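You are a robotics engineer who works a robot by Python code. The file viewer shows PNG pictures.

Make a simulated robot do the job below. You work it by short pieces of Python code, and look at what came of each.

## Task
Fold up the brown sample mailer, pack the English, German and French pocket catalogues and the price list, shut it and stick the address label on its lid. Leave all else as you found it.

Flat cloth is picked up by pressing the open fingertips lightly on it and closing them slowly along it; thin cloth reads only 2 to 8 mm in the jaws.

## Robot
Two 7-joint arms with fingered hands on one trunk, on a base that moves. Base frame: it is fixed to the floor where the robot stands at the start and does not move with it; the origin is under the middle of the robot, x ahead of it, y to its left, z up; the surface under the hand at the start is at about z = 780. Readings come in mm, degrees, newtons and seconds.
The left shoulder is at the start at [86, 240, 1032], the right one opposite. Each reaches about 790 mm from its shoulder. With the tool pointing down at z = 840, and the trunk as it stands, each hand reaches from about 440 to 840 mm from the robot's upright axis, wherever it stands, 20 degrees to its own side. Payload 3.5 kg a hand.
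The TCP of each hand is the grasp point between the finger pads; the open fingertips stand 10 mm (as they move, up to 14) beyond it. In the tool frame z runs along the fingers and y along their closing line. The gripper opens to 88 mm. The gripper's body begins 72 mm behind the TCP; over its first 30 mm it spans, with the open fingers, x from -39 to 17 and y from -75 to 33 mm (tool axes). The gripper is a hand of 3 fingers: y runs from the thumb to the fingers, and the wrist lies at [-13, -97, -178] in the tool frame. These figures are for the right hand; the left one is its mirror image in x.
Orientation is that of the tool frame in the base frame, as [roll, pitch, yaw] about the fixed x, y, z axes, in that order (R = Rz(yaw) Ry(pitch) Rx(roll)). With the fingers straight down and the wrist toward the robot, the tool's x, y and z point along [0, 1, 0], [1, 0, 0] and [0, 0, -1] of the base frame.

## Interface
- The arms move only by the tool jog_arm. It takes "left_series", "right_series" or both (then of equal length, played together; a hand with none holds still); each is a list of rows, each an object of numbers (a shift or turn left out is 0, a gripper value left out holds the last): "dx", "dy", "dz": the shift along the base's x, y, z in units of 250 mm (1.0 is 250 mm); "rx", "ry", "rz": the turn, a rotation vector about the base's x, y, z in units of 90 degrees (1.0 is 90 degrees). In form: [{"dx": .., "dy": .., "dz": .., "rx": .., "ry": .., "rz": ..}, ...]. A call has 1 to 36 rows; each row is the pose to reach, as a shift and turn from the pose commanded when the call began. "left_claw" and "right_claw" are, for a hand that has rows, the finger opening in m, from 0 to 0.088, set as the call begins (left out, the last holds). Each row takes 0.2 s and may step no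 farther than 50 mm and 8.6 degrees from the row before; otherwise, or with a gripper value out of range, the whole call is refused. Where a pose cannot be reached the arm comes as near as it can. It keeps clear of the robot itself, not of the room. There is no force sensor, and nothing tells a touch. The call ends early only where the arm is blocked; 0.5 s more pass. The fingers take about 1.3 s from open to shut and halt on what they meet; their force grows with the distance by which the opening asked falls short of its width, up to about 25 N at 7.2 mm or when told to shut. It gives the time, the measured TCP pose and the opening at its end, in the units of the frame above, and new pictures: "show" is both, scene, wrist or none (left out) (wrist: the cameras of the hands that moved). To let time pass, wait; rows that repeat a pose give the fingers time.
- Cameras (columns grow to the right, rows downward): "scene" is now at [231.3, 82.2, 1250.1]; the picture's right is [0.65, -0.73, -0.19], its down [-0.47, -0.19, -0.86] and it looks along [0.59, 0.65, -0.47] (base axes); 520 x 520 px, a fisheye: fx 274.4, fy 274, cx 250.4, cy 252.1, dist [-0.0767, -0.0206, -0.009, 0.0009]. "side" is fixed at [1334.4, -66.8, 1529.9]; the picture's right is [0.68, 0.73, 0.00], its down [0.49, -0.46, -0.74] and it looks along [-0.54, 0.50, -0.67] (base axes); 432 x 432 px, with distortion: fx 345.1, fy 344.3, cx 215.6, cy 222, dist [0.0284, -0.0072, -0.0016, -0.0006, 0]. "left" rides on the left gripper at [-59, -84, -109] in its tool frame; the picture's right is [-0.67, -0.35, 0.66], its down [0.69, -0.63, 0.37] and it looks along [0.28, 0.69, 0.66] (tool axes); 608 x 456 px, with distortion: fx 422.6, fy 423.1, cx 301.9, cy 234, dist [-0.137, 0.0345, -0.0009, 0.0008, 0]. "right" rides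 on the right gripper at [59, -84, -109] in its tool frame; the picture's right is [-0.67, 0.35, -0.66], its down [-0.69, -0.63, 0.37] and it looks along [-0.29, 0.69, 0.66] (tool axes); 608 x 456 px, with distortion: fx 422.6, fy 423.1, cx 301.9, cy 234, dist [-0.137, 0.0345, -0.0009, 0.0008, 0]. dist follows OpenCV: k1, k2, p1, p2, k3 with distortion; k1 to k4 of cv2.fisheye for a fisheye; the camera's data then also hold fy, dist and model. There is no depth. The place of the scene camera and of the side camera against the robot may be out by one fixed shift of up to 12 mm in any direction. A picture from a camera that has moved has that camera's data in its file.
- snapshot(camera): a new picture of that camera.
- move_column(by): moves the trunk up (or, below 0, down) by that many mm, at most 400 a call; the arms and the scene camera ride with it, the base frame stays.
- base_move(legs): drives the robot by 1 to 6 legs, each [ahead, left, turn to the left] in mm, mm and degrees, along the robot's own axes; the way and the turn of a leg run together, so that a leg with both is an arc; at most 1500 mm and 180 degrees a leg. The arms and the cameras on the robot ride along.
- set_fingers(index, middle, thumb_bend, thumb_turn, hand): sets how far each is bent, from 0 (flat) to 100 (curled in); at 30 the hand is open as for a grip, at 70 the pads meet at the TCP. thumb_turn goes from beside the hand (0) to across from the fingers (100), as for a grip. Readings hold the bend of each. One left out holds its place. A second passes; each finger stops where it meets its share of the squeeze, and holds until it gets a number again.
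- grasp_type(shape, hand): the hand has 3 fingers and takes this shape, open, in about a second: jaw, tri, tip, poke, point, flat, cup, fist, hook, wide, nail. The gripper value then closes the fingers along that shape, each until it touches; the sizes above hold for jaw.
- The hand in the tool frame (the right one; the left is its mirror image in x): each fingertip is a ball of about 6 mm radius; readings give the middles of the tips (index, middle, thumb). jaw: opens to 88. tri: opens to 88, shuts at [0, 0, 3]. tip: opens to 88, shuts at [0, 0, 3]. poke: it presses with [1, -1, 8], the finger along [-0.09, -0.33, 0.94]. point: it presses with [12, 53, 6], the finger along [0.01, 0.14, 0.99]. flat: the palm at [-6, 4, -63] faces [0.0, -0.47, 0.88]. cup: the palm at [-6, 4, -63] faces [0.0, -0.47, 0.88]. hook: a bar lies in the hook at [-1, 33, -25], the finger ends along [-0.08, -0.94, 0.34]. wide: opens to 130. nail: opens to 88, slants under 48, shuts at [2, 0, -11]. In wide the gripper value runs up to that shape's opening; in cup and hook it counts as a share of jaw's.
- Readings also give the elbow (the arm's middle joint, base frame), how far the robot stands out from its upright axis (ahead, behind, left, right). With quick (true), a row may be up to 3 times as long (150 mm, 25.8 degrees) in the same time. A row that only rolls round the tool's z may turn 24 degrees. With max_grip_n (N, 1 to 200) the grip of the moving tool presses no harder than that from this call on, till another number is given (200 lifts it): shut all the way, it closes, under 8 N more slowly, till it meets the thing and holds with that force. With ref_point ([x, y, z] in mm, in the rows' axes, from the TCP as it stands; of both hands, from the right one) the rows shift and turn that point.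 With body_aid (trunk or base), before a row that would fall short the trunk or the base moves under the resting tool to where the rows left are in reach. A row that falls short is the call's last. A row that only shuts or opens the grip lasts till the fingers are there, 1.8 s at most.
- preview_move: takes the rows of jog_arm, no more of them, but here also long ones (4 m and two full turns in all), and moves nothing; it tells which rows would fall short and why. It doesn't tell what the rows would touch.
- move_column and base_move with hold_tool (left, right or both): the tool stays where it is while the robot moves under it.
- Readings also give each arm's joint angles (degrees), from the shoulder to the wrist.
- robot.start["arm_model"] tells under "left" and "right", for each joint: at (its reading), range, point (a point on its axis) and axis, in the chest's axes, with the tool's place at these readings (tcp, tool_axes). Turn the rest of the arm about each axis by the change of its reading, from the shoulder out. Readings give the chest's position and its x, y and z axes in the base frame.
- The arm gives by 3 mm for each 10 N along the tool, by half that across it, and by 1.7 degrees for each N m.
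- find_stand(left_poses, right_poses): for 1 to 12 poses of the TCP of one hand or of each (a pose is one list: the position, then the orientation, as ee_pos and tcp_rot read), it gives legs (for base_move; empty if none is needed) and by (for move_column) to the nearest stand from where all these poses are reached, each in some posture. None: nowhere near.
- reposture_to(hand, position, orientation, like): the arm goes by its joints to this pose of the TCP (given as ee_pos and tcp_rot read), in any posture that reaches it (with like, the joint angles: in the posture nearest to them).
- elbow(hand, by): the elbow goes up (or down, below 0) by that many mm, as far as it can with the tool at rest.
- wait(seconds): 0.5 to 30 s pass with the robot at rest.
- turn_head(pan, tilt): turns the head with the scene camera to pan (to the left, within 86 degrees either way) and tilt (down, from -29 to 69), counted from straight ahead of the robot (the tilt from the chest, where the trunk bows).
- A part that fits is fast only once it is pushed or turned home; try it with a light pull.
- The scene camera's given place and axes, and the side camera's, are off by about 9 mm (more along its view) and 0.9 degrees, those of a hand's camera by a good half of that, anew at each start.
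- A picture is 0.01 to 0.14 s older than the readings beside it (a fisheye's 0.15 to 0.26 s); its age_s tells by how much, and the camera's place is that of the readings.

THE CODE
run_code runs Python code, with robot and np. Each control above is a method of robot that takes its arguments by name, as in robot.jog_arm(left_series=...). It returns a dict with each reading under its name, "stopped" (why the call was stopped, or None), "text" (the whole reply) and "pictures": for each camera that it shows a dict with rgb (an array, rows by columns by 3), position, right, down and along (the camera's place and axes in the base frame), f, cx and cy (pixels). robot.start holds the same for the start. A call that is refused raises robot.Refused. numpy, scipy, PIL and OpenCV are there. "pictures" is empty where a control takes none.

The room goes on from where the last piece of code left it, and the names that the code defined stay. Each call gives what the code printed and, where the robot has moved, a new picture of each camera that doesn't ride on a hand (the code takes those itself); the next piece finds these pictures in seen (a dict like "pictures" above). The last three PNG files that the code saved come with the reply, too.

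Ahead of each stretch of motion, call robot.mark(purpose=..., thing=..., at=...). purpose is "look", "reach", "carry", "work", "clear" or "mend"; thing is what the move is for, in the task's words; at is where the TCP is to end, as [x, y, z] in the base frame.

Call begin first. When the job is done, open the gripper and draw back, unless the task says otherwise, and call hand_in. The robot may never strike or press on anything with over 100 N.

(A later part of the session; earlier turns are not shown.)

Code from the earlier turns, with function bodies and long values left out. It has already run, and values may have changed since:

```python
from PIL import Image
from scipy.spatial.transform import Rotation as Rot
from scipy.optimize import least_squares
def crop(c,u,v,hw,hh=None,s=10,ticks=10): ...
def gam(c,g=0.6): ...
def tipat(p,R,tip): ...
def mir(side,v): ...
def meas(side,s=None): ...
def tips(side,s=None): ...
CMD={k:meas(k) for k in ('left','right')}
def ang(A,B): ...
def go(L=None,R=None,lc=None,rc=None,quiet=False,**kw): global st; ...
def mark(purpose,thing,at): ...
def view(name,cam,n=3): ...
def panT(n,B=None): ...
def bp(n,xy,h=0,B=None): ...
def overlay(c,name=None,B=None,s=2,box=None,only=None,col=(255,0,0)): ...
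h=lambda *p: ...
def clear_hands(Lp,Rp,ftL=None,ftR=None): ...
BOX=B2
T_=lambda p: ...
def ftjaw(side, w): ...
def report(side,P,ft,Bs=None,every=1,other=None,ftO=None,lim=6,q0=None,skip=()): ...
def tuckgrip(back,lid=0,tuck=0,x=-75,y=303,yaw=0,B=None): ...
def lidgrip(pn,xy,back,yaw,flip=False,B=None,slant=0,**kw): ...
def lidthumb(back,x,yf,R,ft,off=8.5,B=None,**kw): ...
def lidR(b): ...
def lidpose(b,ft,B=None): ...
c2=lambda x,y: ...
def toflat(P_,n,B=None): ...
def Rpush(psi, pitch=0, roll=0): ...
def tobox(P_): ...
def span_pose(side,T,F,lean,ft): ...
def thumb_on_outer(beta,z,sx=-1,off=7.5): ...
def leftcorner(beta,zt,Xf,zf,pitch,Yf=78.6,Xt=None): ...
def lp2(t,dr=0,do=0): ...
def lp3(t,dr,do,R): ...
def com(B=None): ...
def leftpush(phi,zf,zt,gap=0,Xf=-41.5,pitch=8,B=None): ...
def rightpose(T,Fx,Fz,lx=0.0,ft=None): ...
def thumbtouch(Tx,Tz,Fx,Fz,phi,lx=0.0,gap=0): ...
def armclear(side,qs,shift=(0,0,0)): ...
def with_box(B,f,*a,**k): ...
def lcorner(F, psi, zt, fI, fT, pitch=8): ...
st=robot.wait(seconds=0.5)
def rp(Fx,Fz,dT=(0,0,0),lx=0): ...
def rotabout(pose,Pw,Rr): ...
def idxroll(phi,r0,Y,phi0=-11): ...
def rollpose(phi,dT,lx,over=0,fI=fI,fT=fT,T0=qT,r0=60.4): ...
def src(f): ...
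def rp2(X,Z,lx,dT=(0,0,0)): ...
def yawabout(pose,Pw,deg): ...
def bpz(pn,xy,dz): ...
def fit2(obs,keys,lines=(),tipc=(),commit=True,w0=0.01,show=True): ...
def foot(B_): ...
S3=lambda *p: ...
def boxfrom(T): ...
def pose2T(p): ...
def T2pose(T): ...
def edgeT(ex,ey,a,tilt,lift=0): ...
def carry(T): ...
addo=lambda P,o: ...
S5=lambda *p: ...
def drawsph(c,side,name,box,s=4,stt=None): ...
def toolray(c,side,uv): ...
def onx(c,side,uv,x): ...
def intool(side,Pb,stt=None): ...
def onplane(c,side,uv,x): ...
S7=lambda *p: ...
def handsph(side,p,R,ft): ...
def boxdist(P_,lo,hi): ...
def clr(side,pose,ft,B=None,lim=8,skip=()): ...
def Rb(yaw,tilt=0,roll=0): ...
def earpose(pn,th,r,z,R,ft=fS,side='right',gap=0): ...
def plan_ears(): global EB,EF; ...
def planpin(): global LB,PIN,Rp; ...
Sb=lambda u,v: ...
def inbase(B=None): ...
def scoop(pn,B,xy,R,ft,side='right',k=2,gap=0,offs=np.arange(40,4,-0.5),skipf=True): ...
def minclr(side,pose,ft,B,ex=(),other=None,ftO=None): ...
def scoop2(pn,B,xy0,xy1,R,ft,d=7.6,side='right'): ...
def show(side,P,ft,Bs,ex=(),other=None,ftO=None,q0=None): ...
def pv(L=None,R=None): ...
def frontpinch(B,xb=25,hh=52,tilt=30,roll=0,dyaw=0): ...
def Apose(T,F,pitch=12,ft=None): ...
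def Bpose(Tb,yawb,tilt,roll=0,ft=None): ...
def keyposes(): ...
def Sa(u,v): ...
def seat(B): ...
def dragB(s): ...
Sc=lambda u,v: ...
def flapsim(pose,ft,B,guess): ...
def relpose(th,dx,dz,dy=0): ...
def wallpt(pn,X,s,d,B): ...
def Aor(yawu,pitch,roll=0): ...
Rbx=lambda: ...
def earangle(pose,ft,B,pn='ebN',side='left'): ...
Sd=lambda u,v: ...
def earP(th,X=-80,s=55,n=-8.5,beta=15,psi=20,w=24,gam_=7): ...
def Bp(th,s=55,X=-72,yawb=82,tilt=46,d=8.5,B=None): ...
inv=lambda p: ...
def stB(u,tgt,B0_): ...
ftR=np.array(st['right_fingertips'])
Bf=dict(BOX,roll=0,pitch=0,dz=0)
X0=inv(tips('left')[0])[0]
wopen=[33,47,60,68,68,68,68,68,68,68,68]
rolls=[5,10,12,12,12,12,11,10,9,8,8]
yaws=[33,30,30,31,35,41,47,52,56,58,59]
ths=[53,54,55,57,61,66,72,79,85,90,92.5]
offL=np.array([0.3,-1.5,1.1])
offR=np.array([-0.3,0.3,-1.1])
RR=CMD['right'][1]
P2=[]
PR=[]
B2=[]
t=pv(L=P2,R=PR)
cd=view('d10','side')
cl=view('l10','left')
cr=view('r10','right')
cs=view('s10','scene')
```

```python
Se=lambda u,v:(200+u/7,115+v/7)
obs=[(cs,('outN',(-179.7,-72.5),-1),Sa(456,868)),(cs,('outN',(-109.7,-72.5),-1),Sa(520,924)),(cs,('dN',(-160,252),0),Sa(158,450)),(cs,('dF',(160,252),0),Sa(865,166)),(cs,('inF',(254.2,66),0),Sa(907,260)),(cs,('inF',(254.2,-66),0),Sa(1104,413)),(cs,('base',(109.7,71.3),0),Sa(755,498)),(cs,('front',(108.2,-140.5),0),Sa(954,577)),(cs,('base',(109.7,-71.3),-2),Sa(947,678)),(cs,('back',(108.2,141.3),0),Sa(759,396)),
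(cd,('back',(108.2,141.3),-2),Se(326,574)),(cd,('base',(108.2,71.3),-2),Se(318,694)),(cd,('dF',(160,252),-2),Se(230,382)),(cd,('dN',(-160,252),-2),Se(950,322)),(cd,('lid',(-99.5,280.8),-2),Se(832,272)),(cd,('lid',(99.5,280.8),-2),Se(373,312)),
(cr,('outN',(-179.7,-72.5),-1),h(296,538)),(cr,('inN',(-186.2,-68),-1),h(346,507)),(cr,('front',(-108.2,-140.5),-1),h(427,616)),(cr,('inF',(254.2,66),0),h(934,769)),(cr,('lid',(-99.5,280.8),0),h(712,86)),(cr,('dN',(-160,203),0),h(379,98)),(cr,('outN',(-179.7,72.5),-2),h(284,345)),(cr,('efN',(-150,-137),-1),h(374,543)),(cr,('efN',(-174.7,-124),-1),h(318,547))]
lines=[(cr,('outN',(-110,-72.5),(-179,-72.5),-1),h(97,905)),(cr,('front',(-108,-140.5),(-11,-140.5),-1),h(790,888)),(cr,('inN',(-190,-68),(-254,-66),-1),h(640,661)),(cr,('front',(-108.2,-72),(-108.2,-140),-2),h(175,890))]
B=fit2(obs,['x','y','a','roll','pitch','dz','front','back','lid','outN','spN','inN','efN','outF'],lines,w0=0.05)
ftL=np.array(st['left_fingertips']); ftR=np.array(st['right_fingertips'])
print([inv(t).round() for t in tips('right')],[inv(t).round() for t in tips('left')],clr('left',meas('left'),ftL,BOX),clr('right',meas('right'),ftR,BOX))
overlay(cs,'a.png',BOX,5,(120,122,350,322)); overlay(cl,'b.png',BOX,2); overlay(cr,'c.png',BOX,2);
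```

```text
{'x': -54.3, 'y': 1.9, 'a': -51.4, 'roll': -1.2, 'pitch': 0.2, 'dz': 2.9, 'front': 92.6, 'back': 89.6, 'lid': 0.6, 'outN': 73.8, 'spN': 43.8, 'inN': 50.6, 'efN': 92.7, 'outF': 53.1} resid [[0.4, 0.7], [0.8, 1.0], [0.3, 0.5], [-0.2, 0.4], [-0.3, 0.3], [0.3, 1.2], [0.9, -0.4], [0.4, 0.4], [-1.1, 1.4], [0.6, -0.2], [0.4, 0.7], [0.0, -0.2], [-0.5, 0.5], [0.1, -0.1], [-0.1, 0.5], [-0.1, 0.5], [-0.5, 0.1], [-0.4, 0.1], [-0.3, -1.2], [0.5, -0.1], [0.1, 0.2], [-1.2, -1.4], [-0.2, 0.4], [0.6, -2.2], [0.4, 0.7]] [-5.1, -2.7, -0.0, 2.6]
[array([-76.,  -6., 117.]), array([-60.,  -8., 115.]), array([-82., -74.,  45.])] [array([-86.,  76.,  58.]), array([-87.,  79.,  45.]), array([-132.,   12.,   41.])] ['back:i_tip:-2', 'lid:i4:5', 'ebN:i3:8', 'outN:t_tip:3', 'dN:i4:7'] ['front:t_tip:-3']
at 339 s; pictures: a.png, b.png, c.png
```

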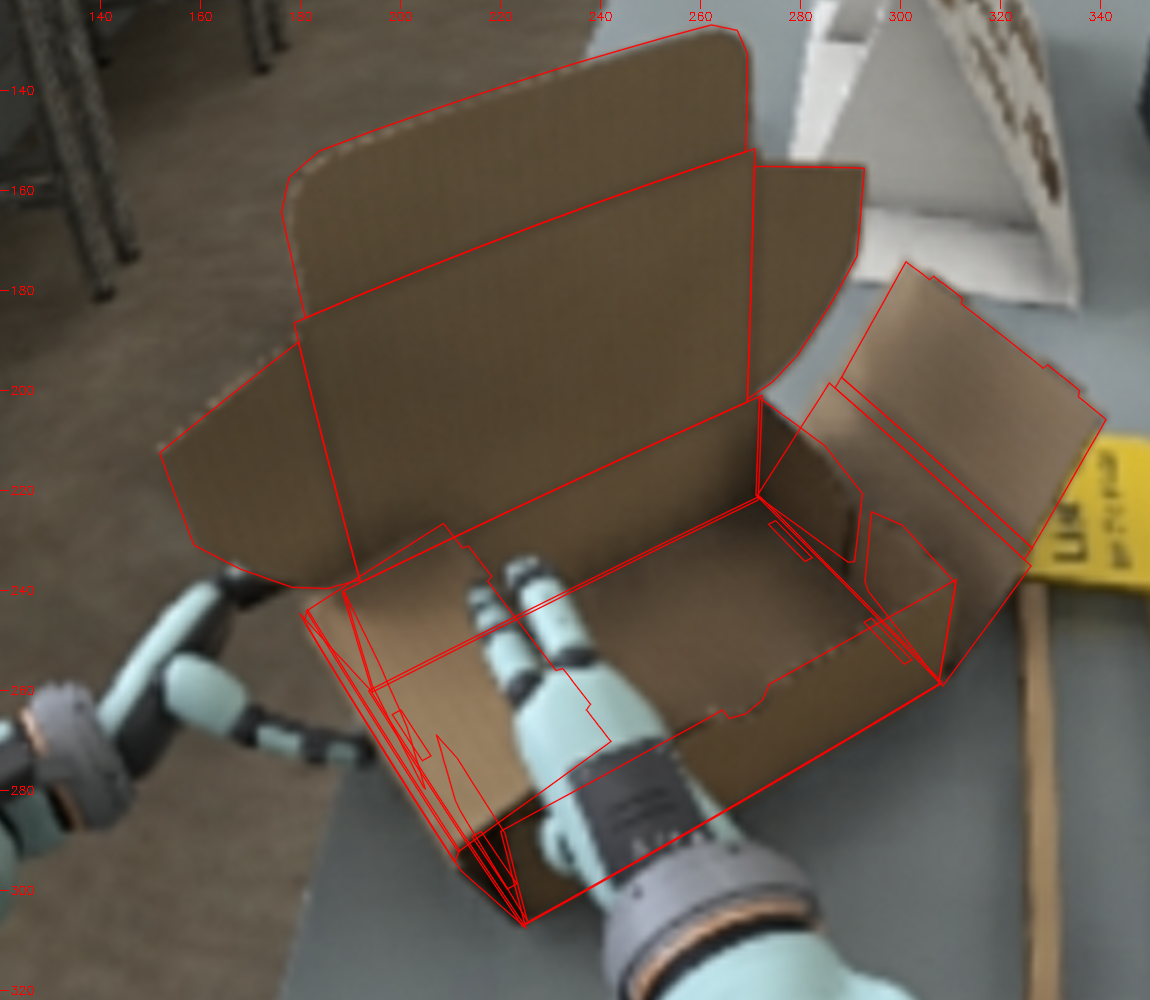

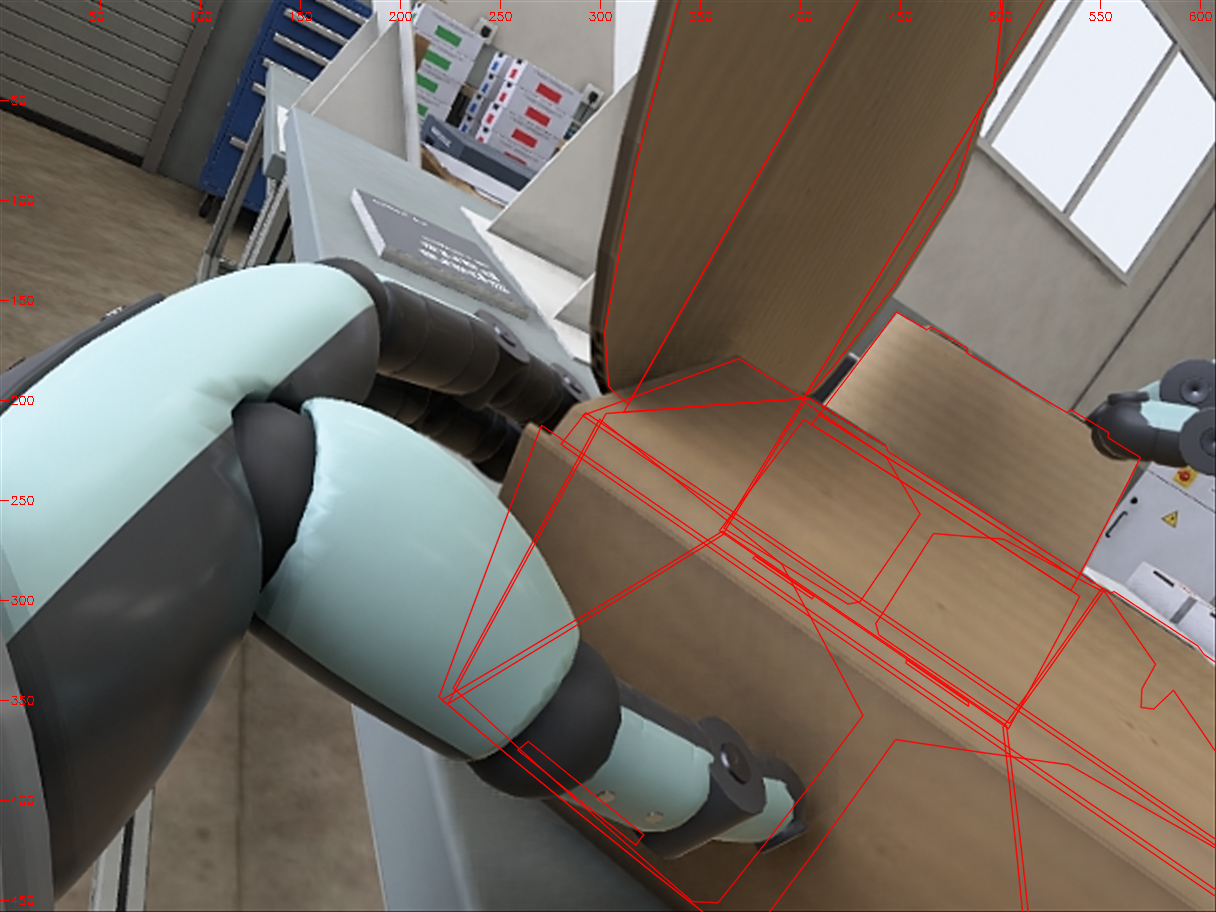

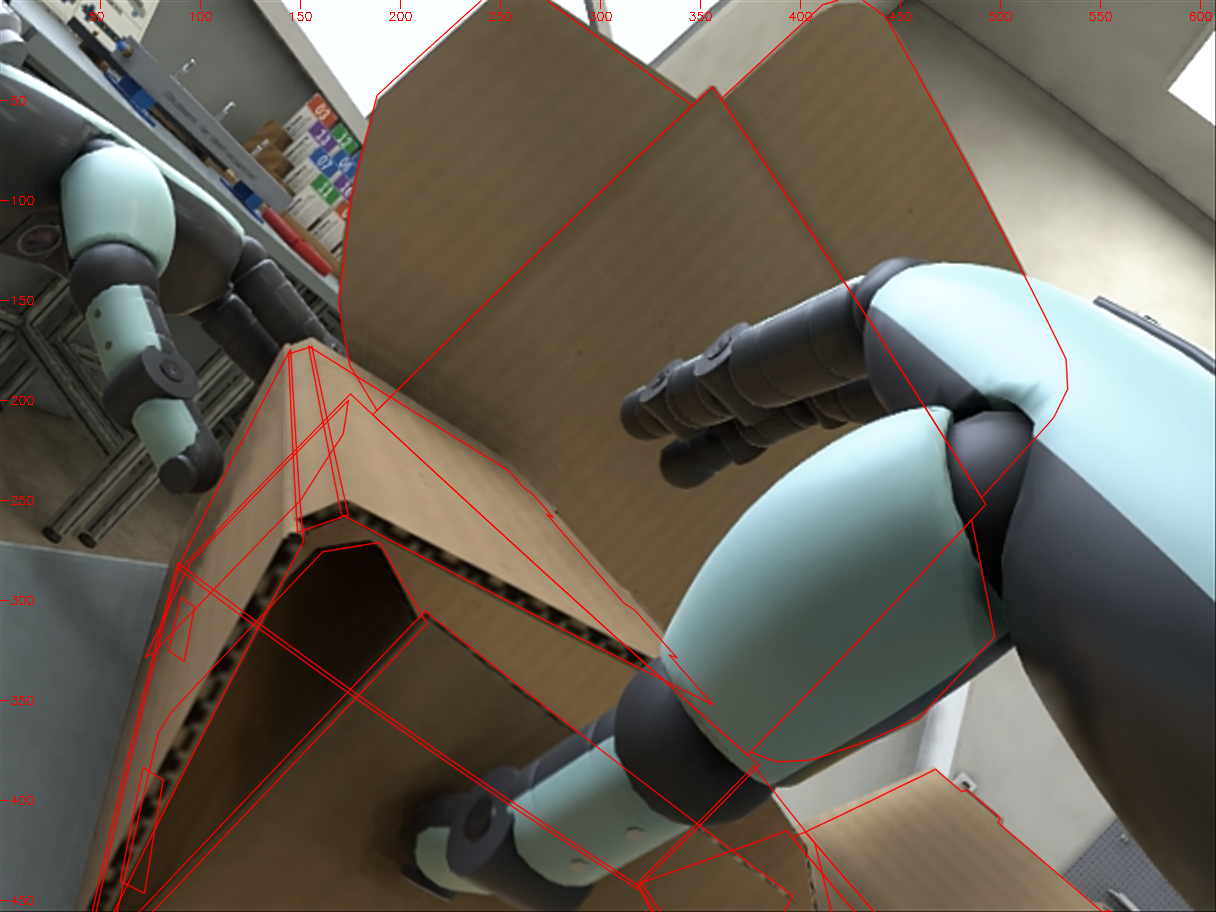

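```python
Bup=dict(BOX); Bf=dict(BOX,roll=0,pitch=0,dz=0,front=92,back=90,efN=90,ebN=90)
fRr=np.array([[5.3,50.0,2.0],[-10,50,3.7],[0.5,-49,1.1]])
def flapB(rho,B=None,outN=90):
    sp=np.interp(rho,[0,45,80,90],[44,58,72,80]); return dict(B or Bf,outN=outN,spN=sp,inN=90+rho-sp-(outN-90))
def rollpose(B,r=53,XT=-82,lean=0,dl=3.0,zT=48,push=0,down=0,side='right',guess=None,pn='inN',ft=None):
    ft=fRr if ft is None else ft; sg=-1 if pn=='inN' else 1
    F=tobox(bp(pn,(sg*(186.2+r),0),-8,B)); F[0]+=sg*push; F[2]-=down
    sh=mir(side,[4,-27,-75])-ft[2]; sh/=np.linalg.norm(sh); Tw=np.linalg.inv(panT('front',B))
    def f(x):
        R=guess[1]@Rot.from_rotvec(x[3:]/100).as_matrix(); p=guess[0]+x[:3]
        I=tobox(p+R@ft[0]); T=p+R@ft[2]; s_=R@sh; sb=Rbx().T@s_; Q=T+21*s_
        al=np.arctan2(sb[1],sb[2])-np.radians(B['front']-90)   # >0: the shaft leans in over the wall
        Tl=(Tw@np.r_[T,1])[:3]; Ql=(Tw@np.r_[Q,1])[:3]
        if al<=0: c=[Tl[2]+2+6.5-dl,(-Tl[1]-71.3)-zT,tobox(T)[0]-XT]
        else:
            rr=np.interp(al,[0,0.25],[6.5,7.8]); c=[Ql[2]+2+rr*np.cos(al)-dl,(-Ql[1]-71.3)-(zT+21+rr*np.sin(al)),tobox(T+min(1,al/0.2)*21*s_)[0]-XT]
        xb=Rbx().T@R[:,0]
        return np.r_[I[0]-F[0],I[2]-F[2],c,50*(xb[2]-np.sin(np.radians(lean)))]
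    s=least_squares(f,np.zeros(6)); x=s.x
    return (guess[0]+x[:3],guess[1]@Rot.from_rotvec(x[3:]/100).as_matrix())
g=meas('right'); print((Rbx().T@g[1]).round(2))
rhos=[-22,-10,2,14,26,38,50,62,72,80,86,90]; leans=[6,6,6,4,2,0,-4,-8,-11,-14,-16,-17]
RP=[];RB=[]
for rho,ln in zip(rhos,leans):
    B=flapB(rho); g=rollpose(B,lean=ln,guess=g); RP.append(g); RB.append(flapB(max(rho,4)))
for rho,p,B in zip(rhos,RP,RB): print(rho,[tobox(p[0]+p[1]@f).round().tolist() for f in fRr],clr('right',p,fRr,B,lim=4))
print([round(ang(a[1],b[1]),1) for a,b in zip([CMD['right']]+RP,RP)])
show('right',RP,fRr,RB,ex=[('front',('t',)),('inN',('i_tip',))]);
```

```text
[[-1.   0.1  0.1]
 [ 0.2  0.7  0.7]
 [-0.   0.7 -0.7]]
-22 [[-59.0, 6.0, 100.0], [-44.0, 3.0, 97.0], [-82.0, -74.0, 47.0]] ['front:t_tip:-3']
-10 [[-54.0, 11.0, 90.0], [-40.0, 7.0, 87.0], [-82.0, -74.0, 47.0]] ['front:t_tip:-3']
2 [[-52.0, 15.0, 79.0], [-38.0, 10.0, 76.0], [-82.0, -74.0, 47.0]] ['front:t_tip:-3', 'inN:m_tip:-0']
14 [[-52.0, 17.0, 67.0], [-37.0, 13.0, 65.0], [-82.0, -75.0, 47.0]] ['front:t_tip:-2', 'inN:i_tip:-0']
26 [[-54.0, 16.0, 56.0], [-39.0, 11.0, 54.0], [-83.0, -78.0, 49.0]] ['front:t3:-1', 'inN:i_tip:-0']
38 [[-58.0, 15.0, 46.0], [-44.0, 10.0, 44.0], [-83.0, -81.0, 50.0]] ['front:t3:-0', 'inN:i_tip:-0']
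50 [[-65.0, 13.0, 36.0], [-50.0, 10.0, 36.0], [-82.0, -83.0, 52.0]] ['front:t3:-0', 'inN:i_tip:0']
62 [[-73.0, 11.0, 28.0], [-57.0, 9.0, 29.0], [-79.0, -84.0, 54.0]] ['front:t3:0', 'inN:i_tip:0']
72 [[-81.0, 9.0, 23.0], [-65.0, 9.0, 24.0], [-77.0, -85.0, 56.0]] ['front:t3:0', 'inN:i4:-1']
80 [[-87.0, 7.0, 20.0], [-72.0, 9.0, 22.0], [-75.0, -85.0, 56.0]] ['front:t3:-0', 'ebN:i_pip:0', 'outN:i1:1', 'spN:i1:-4', 'inN:i_pip:-8']
86 [[-93.0, 5.0, 18.0], [-78.0, 8.0, 21.0], [-73.0, -84.0, 57.0]] ['front:t3:-0', 'efN:i_pip:2', 'ebN:i_pip:-7', 'outN:i_pip:-5', 'spN:i1:-5', 'inN:i3:-8']
90 [[-96.0, 3.0, 17.0], [-82.0, 8.0, 20.0], [-72.0, -84.0, 57.0]] ['front:t3:-0', 'efN:i_pip:-1', 'ebN:i_pip:-9', 'outN:i_pip:-9', 'spN:i1:-4', 'inN:i3:-7']
[np.float64(15.6), np.float64(7.0), np.float64(6.9), np.float64(7.2), np.float64(7.6), np.float64(7.7), np.float64(9.0), np.float64(9.7), np.float64(8.6), np.float64(7.9), np.float64(6.0), np.float64(3.8)]
0 [-125.   33.  857.] (8.2, 'inN:t3') [ 50.  21. -64. 114.   9. -86.  97.] err 0
1 [-121.   32.  852.] (6.3, 'inN:t3') [ 51.  18. -60. 112.  18. -91.  95.] err 0
2 [-119.   33.  846.] (-0.3, 'inN:m_tip') [ 52.  16. -57. 109.  27. -96.  93.] err 0
3 [-118.   33.  841.] (0.8, 'inN:m_tip') [  54.   13.  -54.  106.   37. -102.   91.] err 0
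4 [-121.   33.  836.] (1.9, 'inN:t3') [  55.   11.  -51.  102.   46. -108.   89.] err 0
5 [-123.   34.  832.] (4.8, 'inN:t3') [  58.    9.  -49.   97.   54. -113.   86.] err 0
6 [-126.   35.  828.] (5.5, 'inN:i4') [  61.    7.  -49.   92.   62. -117.   82.] err 0
7 [-129.   36.  826.] (2.3, 'inN:i4') [  64.    5.  -49.   87.   67. -120.   76.] err 0
8 [-132.   38.  824.] (-0.7, 'inN:i4') [  66.    4.  -51.   84.   71. -121.   70.] err 0
9 [-134.   39.  823.] (-7.5, 'inN:i_pip') [  68.    3.  -52.   82.   72. -122.   64.] err 0
10 [-135.   41.  822.] (-8.0, 'inN:i3') [  69.    2.  -54.   82.   72. -121.   59.] err 0
11 [-136.   42.  822.] (-9.0, 'outN:i_pip') [  69.    2.  -54.   82.   72. -121.   56.] err 0
at 339 s; pictures: none, as the robot has not moved
```

```python
g=meas('right')
rhos=[-36,-24,-12,0,11,22,33,44,54,64,73,80,86,90]; leans=[-1,-2,-3,-3,-2,0,2,5,8,11,14,16,17,18]
RP=[];RB=[]
for rho,ln in zip(rhos,leans):
    B=flapB(rho); g=rollpose(B,lean=ln,guess=g,dl=np.interp(rho,[10,30],[3,3.5])); RP.append(g); RB.append(flapB(max(rho,4)))
for rho,p,B in zip(rhos,RP,RB): print(rho,[tobox(p[0]+p[1]@f).round().tolist() for f in fRr],clr('right',p,fRr,B,lim=4))
print([round(ang(a[1],b[1]),1) for a,b in zip([CMD['right']]+RP,RP)])
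show('right',RP,fRr,RB,ex=[('front',('t',)),('inN',('i_tip',))]);
```

```text
-36 [[-66.0, 0.0, 110.0], [-51.0, -3.0, 109.0], [-82.0, -74.0, 47.0]] ['front:t_tip:-3']
-24 [[-60.0, 6.0, 102.0], [-45.0, 1.0, 101.0], [-82.0, -74.0, 47.0]] ['front:t_tip:-3']
-12 [[-55.0, 10.0, 92.0], [-40.0, 5.0, 91.0], [-82.0, -74.0, 47.0]] ['front:t_tip:-3']
0 [[-52.0, 14.0, 81.0], [-38.0, 9.0, 80.0], [-82.0, -74.0, 47.0]] ['front:t_tip:-3', 'inN:i_tip:4']
11 [[-52.0, 17.0, 70.0], [-37.0, 11.0, 69.0], [-82.0, -75.0, 47.0]] ['front:t_tip:-2', 'inN:i_tip:0']
22 [[-53.0, 17.0, 60.0], [-38.0, 12.0, 58.0], [-82.0, -77.0, 48.0]] ['front:t3:-1', 'inN:i_tip:-0']
33 [[-56.0, 16.0, 50.0], [-42.0, 11.0, 48.0], [-84.0, -79.0, 50.0]] ['front:t3:-1', 'inN:i_tip:0']
44 [[-61.0, 15.0, 41.0], [-47.0, 10.0, 38.0], [-85.0, -81.0, 51.0]] ['front:t3:-1', 'inN:i_tip:-0']
54 [[-67.0, 13.0, 33.0], [-53.0, 9.0, 30.0], [-86.0, -82.0, 53.0]] ['front:t3:-1', 'inN:i_tip:0']
64 [[-74.0, 11.0, 27.0], [-60.0, 7.0, 23.0], [-87.0, -83.0, 54.0]] ['front:t3:-1', 'inN:i_tip:0']
73 [[-81.0, 9.0, 23.0], [-67.0, 5.0, 17.0], [-88.0, -84.0, 56.0]] ['front:t3:-0', 'inN:i_tip:-0']
80 [[-87.0, 7.0, 20.0], [-73.0, 4.0, 14.0], [-88.0, -85.0, 57.0]] ['front:t3:-0', 'inN:i_tip:-0']
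86 [[-93.0, 5.0, 18.0], [-79.0, 3.0, 12.0], [-88.0, -86.0, 58.0]] ['front:t3:-0', 'inN:i_tip:0']
90 [[-96.0, 4.0, 17.0], [-82.0, 2.0, 11.0], [-87.0, -86.0, 58.0]] ['front:t3:-0', 'inN:i_tip:-0']
[np.float64(8.8), np.float64(7.7), np.float64(7.2), np.float64(6.9), np.float64(6.7), np.float64(7.2), np.float64(7.0), np.float64(7.2), np.float64(6.6), np.float64(6.4), np.float64(5.7), np.float64(4.3), np.float64(3.7), np.float64(2.4)]
0 [-129.   34.  862.] (10.0, 'inN:t3') [ 50.  19. -68. 113.  -3. -88.  97.] err 0
1 [-126.   33.  858.] (7.9, 'inN:t3') [ 49.  15. -64. 111.   5. -95.  94.] err 0
2 [-122.   32.  853.] (5.9, 'inN:t3') [  49.   11.  -60.  109.   13. -101.   91.] err 0
3 [-120.   33.  848.] (4.0, 'inN:m_tip') [  49.    8.  -55.  107.   21. -105.   88.] err 0
4 [-119.   33.  843.] (1.5, 'inN:t3') [  49.    7.  -51.  105.   29. -107.   85.] err 0
5 [-120.   33.  838.] (1.2, 'inN:t3') [  50.    5.  -47.  102.   37. -110.   82.] err 0
6 [-122.   34.  834.] (2.9, 'inN:t3') [  51.    4.  -43.   99.   45. -112.   80.] err 0
7 [-125.   35.  830.] (5.8, 'inN:t3') [  51.    3.  -39.   96.   53. -114.   78.] err 0
8 [-128.   37.  827.] (6.9, 'inN:i4') [  52.    2.  -36.   92.   59. -116.   76.] err 0
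9 [-132.   40.  824.] (5.9, 'inN:i4') [  54.    1.  -34.   88.   66. -117.   74.] err 0
10 [-135.   42.  822.] (4.8, 'inN:i4') [  55.    0.  -32.   84.   71. -118.   71.] err 0
11 [-138.   43.  822.] (3.8, 'inN:i4') [  56.   -0.  -30.   81.   75. -118.   69.] err 0
12 [-140.   45.  821.] (2.7, 'inN:i4') [  57.   -1.  -30.   78.   78. -119.   66.] err 0
13 [-142.   46.  821.] (2.0, 'inN:i4') [  58.   -1.  -29.   77.   80. -120.   64.] err 0
at 339 s; pictures: none, as the robot has not moved
```

```python
mL=meas('left'); offL=np.array([-0.2,-1.3,1.3]); iL=tips('left')[0]
def leftpose(XT,dy=0,dz=0,dx=0):
    """left index stays on the back wall, the hand yaws until the thumb tip is at box X = XT"""
    from scipy.optimize import brentq
    pv_=iL+Rbx()@[dx,dy,dz]; base=tipat(pv_,mL[1],ftL[0])
    yw=brentq(lambda y_:tobox((lambda p:p[0]+p[1]@ftL[2])(yawabout(base,pv_,y_)))[0]-XT,-10,35)
    return yawabout(base,pv_,yw)
offR=np.array([0,0.2,-0.8])
g=meas('right'); RP=[]
rh=[-42,-32,-21,-10,1,12,23,34,45,55,64,71,75]
for rho in rh:
    g=rollpose(flapB(rho),lean=np.interp(rho,rhos,leans),guess=g,dl=np.interp(rho,[10,30],[3,3.5])); RP.append(g)
XTs=[-131,-127,-122,-118,-116]+[-115.5]*(len(rh)-5)
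LP=[leftpose(x,dy=-0.8*min(1,i/3),dz=-2*min(1,i/3),dx=-1*min(1,i/4)) for i,x in enumerate(XTs)]
print([tobox(LP[-1][0]+LP[-1][1]@f).round() for f in ftL],clr('left',LP[-1],ftL,flapB(75)),clear_hands([LP[-1]],[RP[-1]],ftL,fRr))
print([round(ang(a[1],b[1]),1) for a,b in zip([CMD['right']]+RP,RP)][:3],(RP[0][0]-offR-CMD['right'][0]).round(1))
L_=addo(LP,-offL); R_=addo(RP,-offR); t=pv(L=L_,R=R_); print(t)
if 'every row is in reach' in t:
    mark('work','sample mailer: left side wall up and its inner wall rolled in',RP[-1][0])
    go(L=L_,R=R_); BOX.update(flapB(75))
    cl=view('l11','left'); cr=view('r11','right'); cs=view('s11','scene')
    overlay(gam(cs,0.7),'a.png',BOX,5,(120,122,350,322)); overlay(cl,'b.png',BOX,2); overlay(gam(cr,0.6),'c.png',BOX,2)
```

```text
[array([-87.,  77.,  58.]), array([-88.,  79.,  44.]), array([-116.,    2.,   42.])] ['back:i_tip:-1', 'lid:i4:4', 'efN:t_tip:2', 'ebN:t_tip:0', 'outN:t_tip:-2', 'spN:i3:7', 'inN:i4:5', 'dN:i4:6'] [23.]
[np.float64(5.1), np.float64(6.5), np.float64(6.9)] [ 1.9 -1.6 -2.5]
every row is in reach
  >> left joints allow a turn about the tool's z of: [360.0, -150.0]
  >> right joints allow a turn about the tool's z of: [90.0, -90.0]
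left tcp [-86.9 109.7 829.6] off [-0.1 -0.7  0.5] ang 0.3 w 67.9 q [ 35.  64. -62. 106.  88.  33.  32.] elbow [-413.  428.  977.]
    tips [[-49.1, 117.3, 839.6], [-47.5, 120.8, 825.9], [-124.7, 94.6, 823.7]] tool [[-5.5, 39.3, 4.0], [8.7, 40.0, 3.6], [0.0, -41.1, 2.3]] [39.0, 39.0, 40.0, 99.0]
right tcp [-136.1   41.3  823.5] off [-0.3 -0.6  0.5] ang 0.4 w 77.8 q [  65.   13.  -48.   85.   82. -103.   76.] elbow [-256. -278.  953.]
    tips [[-99.2, 71.3, 805.3], [-93.8, 57.6, 799.8], [-173.8, 19.2, 838.7]] tool [[5.3, 50.6, 2.0], [-10.3, 49.9, 4.0], [1.2, -46.3, 1.4]] [30.0, 30.0, 38.0, 97.0]
at 346 s; pictures: scene, side, a.png, b.png, c.png
```

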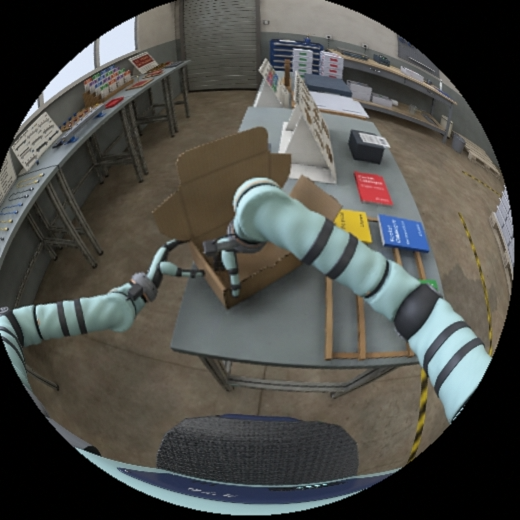

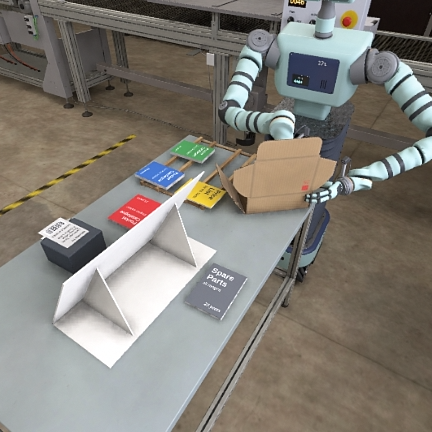

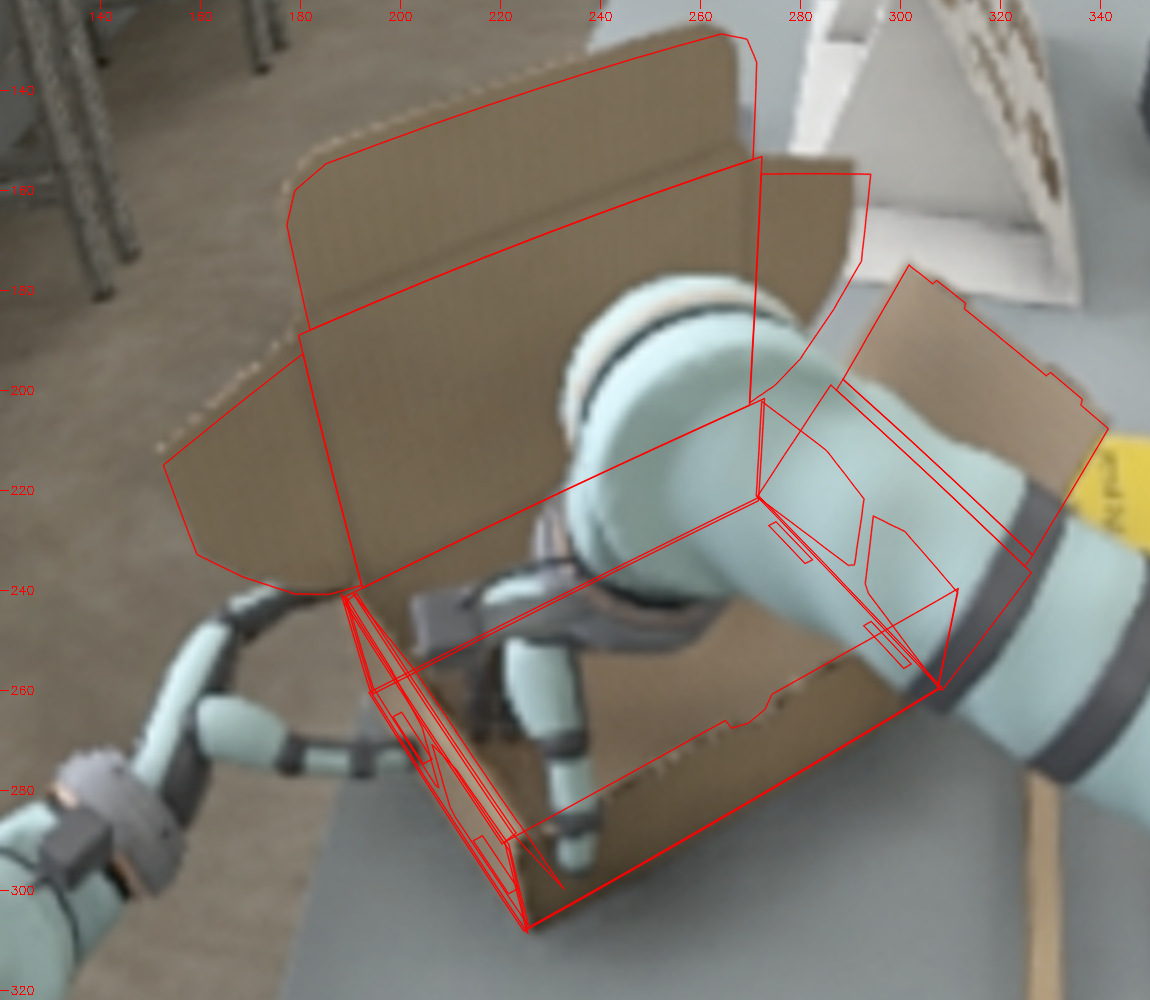

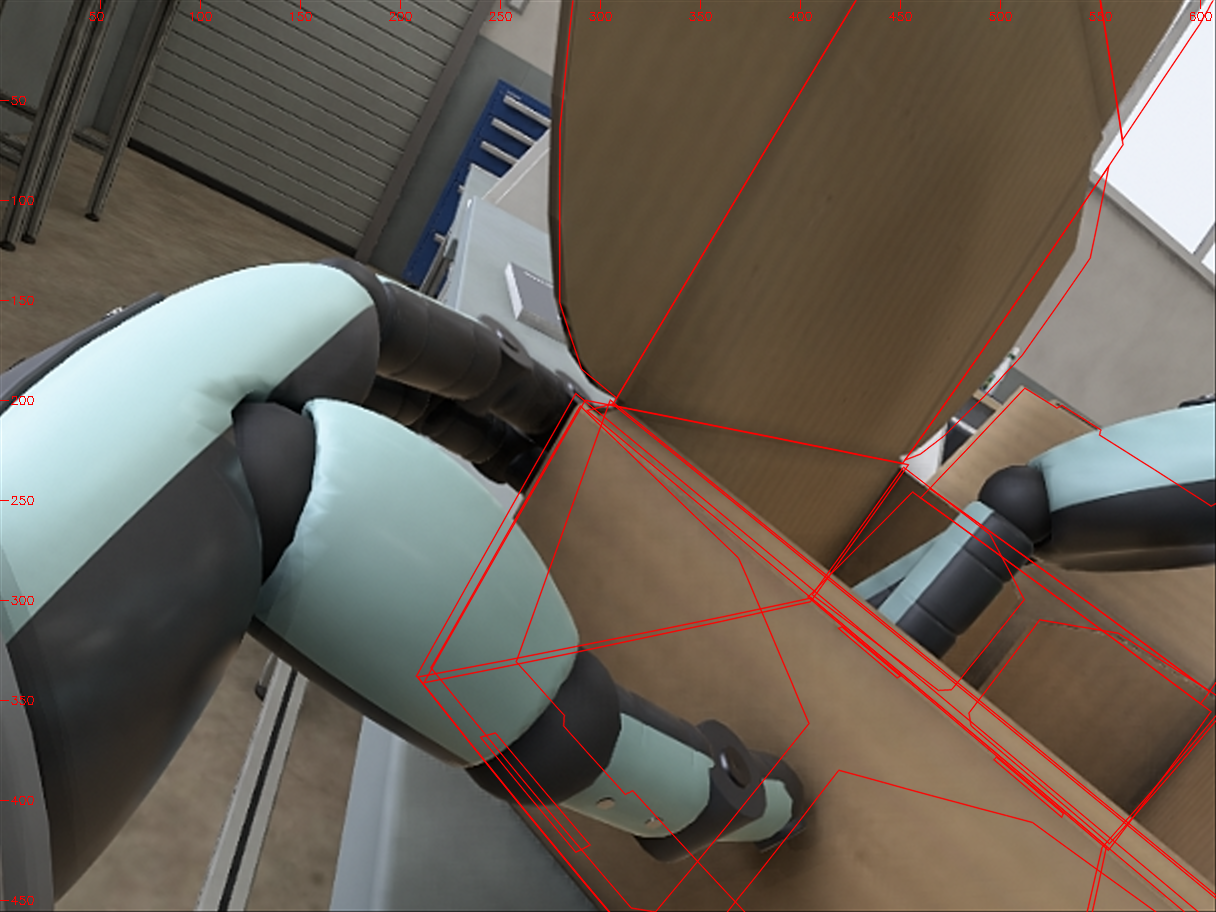

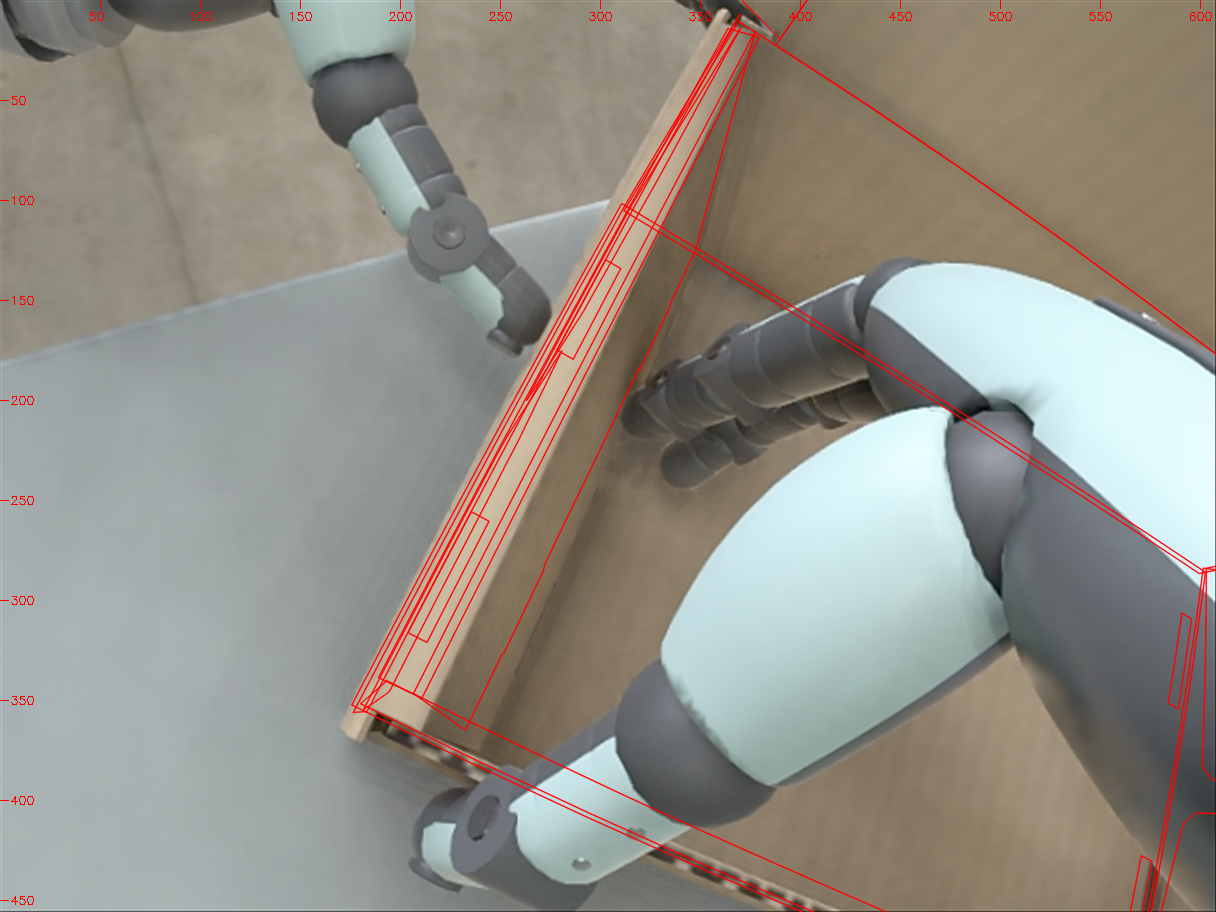

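```python
cd=view('d11','side')
Image.fromarray(crop(gam(cr,0.55),240,330,120,100,5,ticks=20)).save('a.png')
Image.fromarray(crop(cd,280,175,80,60,7,ticks=20)).save('b.png')
Image.fromarray(crop(gam(cr,0.55),350,80,120,80,5,ticks=20)).save('c.png')
```

```text
at 348 s; pictures: a.png, b.png, c.png
```

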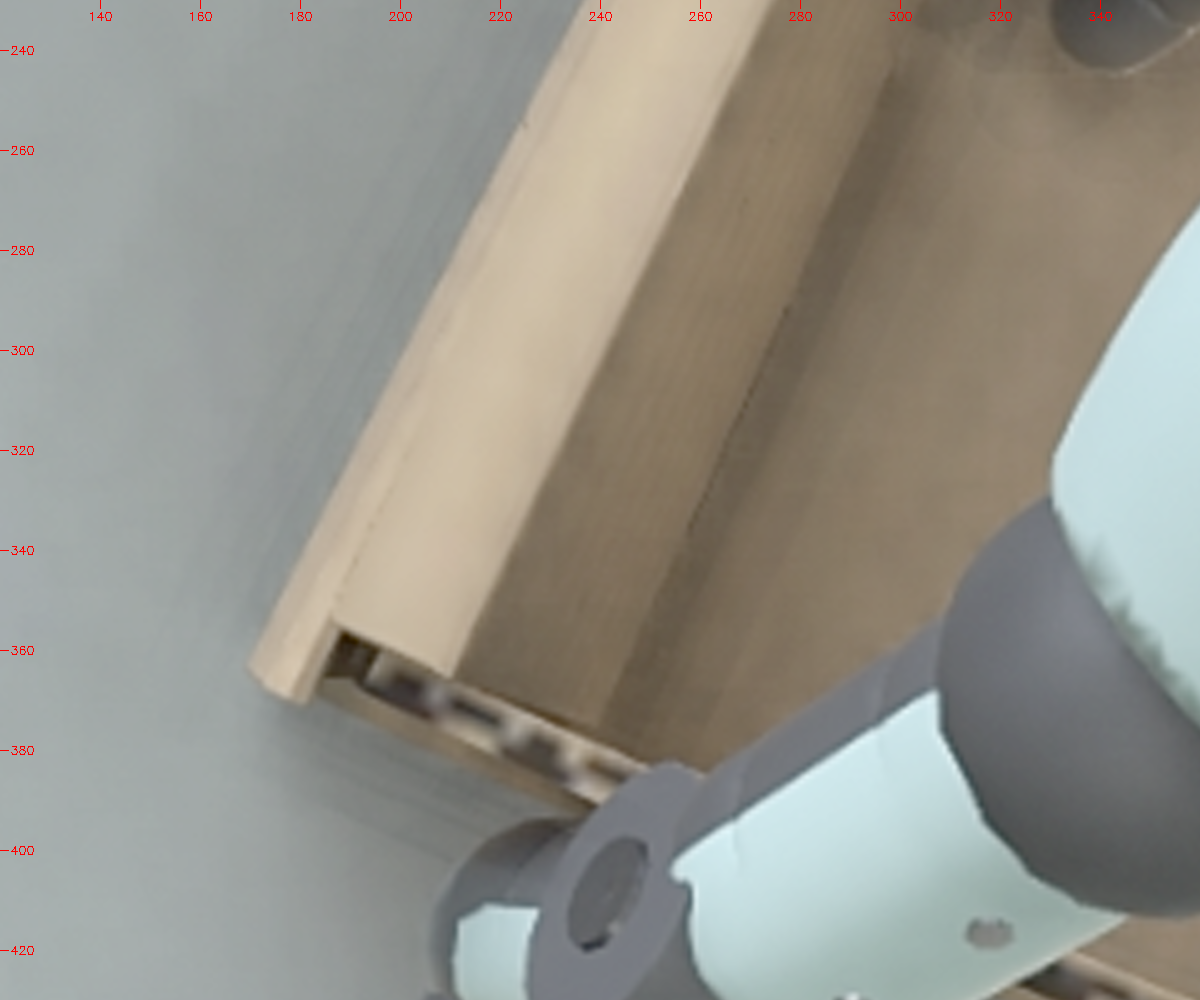

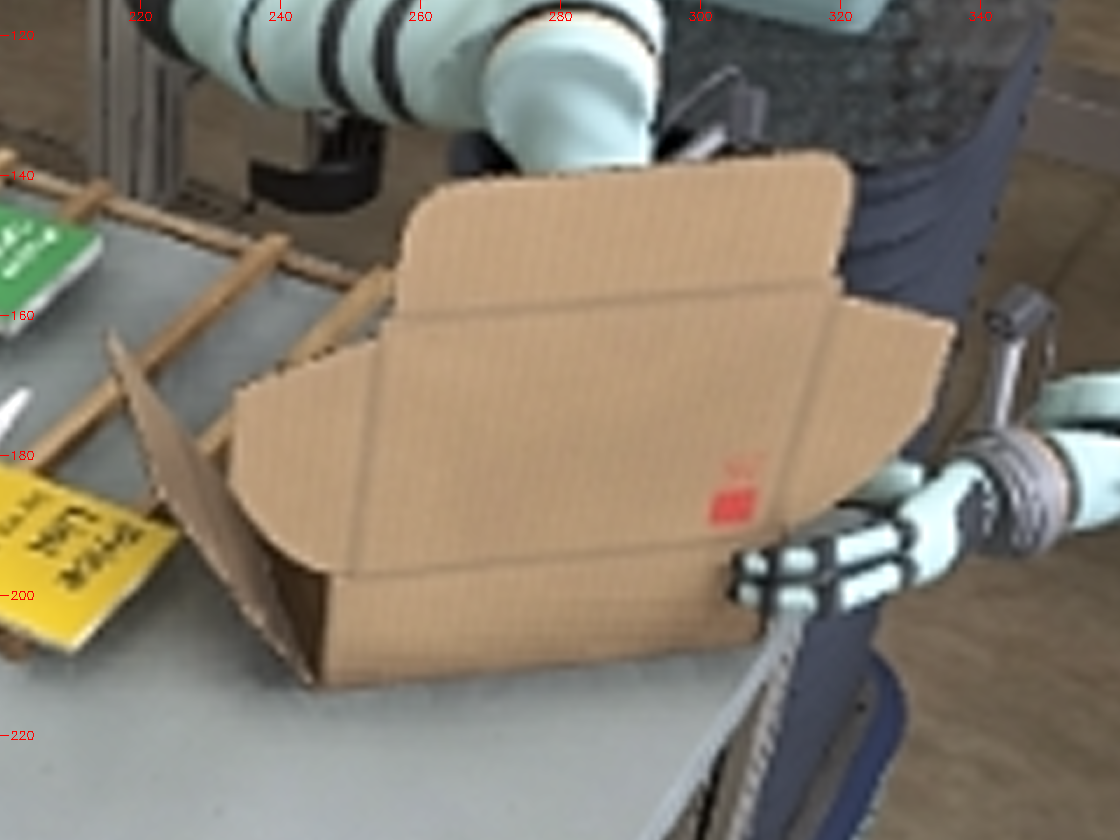

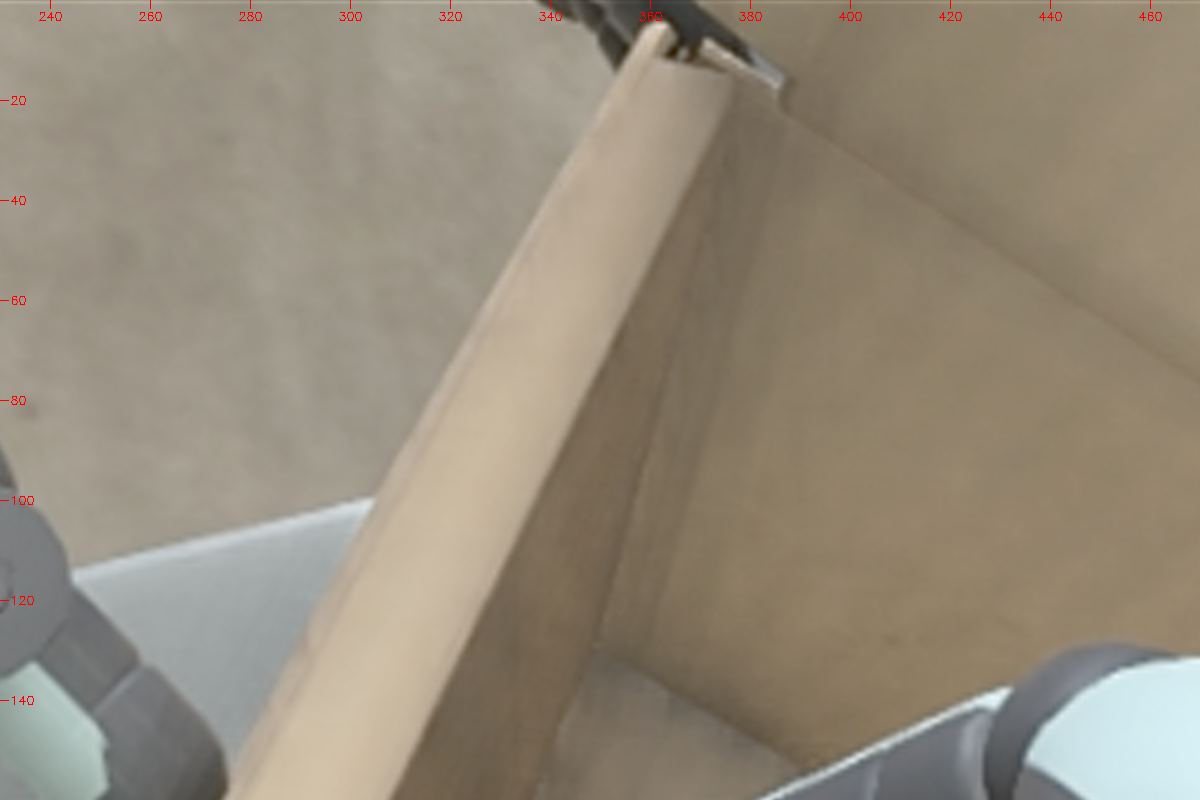

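```python
r1=lambda u,v:(120+u/5,230+v/5); r2=lambda u,v:(230+u/5,v/5)
obs=[(cs,('dN',(-160,252),0),Sa(158,449)),(cs,('dF',(160,252),0),Sa(854,160)),(cs,('inF',(254.2,66),0),Sa(906,264)),(cs,('inF',(254.2,-66),0),Sa(1108,422)),(cs,('outN',(-109.7,-72.5),-1),Sa(530,935)),
(cd,('back',(108.2,141.3),-2),Se(328,575)),(cd,('base',(108.2,71.3),-2),Se(318,689)),(cd,('dF',(160,252),-2),Se(236,394)),(cd,('dN',(-160,252),-2),Se(958,327)),(cd,('lid',(-99.5,280.8),-2),Se(842,277)),(cd,('lid',(99.5,280.8),-2),Se(382,322)),
(cr,('outN',(-179.7,-72.5),-2),r1(250,668)),(cr,('inN',(-186.2,-68),-2),r1(455,677)),(cr,('outN',(-179.7,72.5),-2),r2(650,25)),(cr,('inN',(-186.2,68),-2),r2(728,72)),(cr,('lid',(-99.5,141.3),0),r2(783,108)),(cr,('inN',(-254.2,66),-2),r2(597,645)),(cr,('inN',(-256.7,-28),-2),r1(790,305)),(cr,('inN',(-256.7,-48),-2),r1(688,535)),
(cl,('back',(108.2,141.3),0),h(901,460)),(cl,('lid',(-99.5,141.3),0),h(615,402))]
lines=[(cr,('front',(-108,-140.5),(-11,-140.5),-1),r1(480,712)),(cr,('front',(-108,-140.5),(-11,-140.5),-1),h(810,895)),(cr,('base',(-109,71.3),(109,71.3),0),r2(800,762))]
B=fit2(obs,['x','y','a','roll','pitch','dz','front','back','lid','outN','spN','inN'],lines,w0=0.05)
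ftL=np.array(st['left_fingertips']); ftR=np.array(st['right_fingertips'])
print([inv(t).round() for t in tips('right')],[inv(t).round() for t in tips('left')],clr('left',meas('left'),ftL,BOX,lim=3),clr('right',meas('right'),ftR,BOX,lim=3))
print(inv(bp('inN',(-256.7,0),-1,BOX)),inv(bp('inN',(-186.2,0),-1,BOX)))
overlay(gam(cr,0.6),'c.png',BOX,2);
```

```text
{'x': -54.9, 'y': 0.9, 'a': -50.2, 'roll': -0.0, 'pitch': 0.2, 'dz': 0.8, 'front': 92.1, 'back': 88.2, 'lid': -1.9, 'outN': 88.7, 'spN': 67.4, 'inN': 97.1} resid [[-0.4, 1.0], [-0.6, 0.3], [-0.4, -0.4], [-0.2, 0.1], [0.7, 0.4], [0.6, 0.9], [0.4, 0.8], [-0.4, 0.4], [-0.6, -0.5], [-0.7, 0.6], [-0.3, 0.7], [2.1, 2.3], [-1.5, -2.8], [-1.2, -1.3], [0.5, 1.4], [0.1, -0.8], [0.2, -0.7], [-1.1, 2.6], [0.4, -0.9], [0.2, -0.5], [0.7, 0.2]] [2.5, -2.8, 0.3]
[array([-83.,  11.,  22.]), array([-69.,   6.,  16.]), array([-90., -80.,  55.])] [array([-86.,  79.,  56.]), array([-88.,  82.,  42.]), array([-117.,    6.,   40.])] ['back:i_tip:-1', 'ebN:t_tip:1', 'outN:t_tip:-1'] ['front:t3:-4', 'inN:i_tip:0']
[-84.9   0.    4.1] [-105.3    0.    71.6]
at 348 s; pictures: c.png
```

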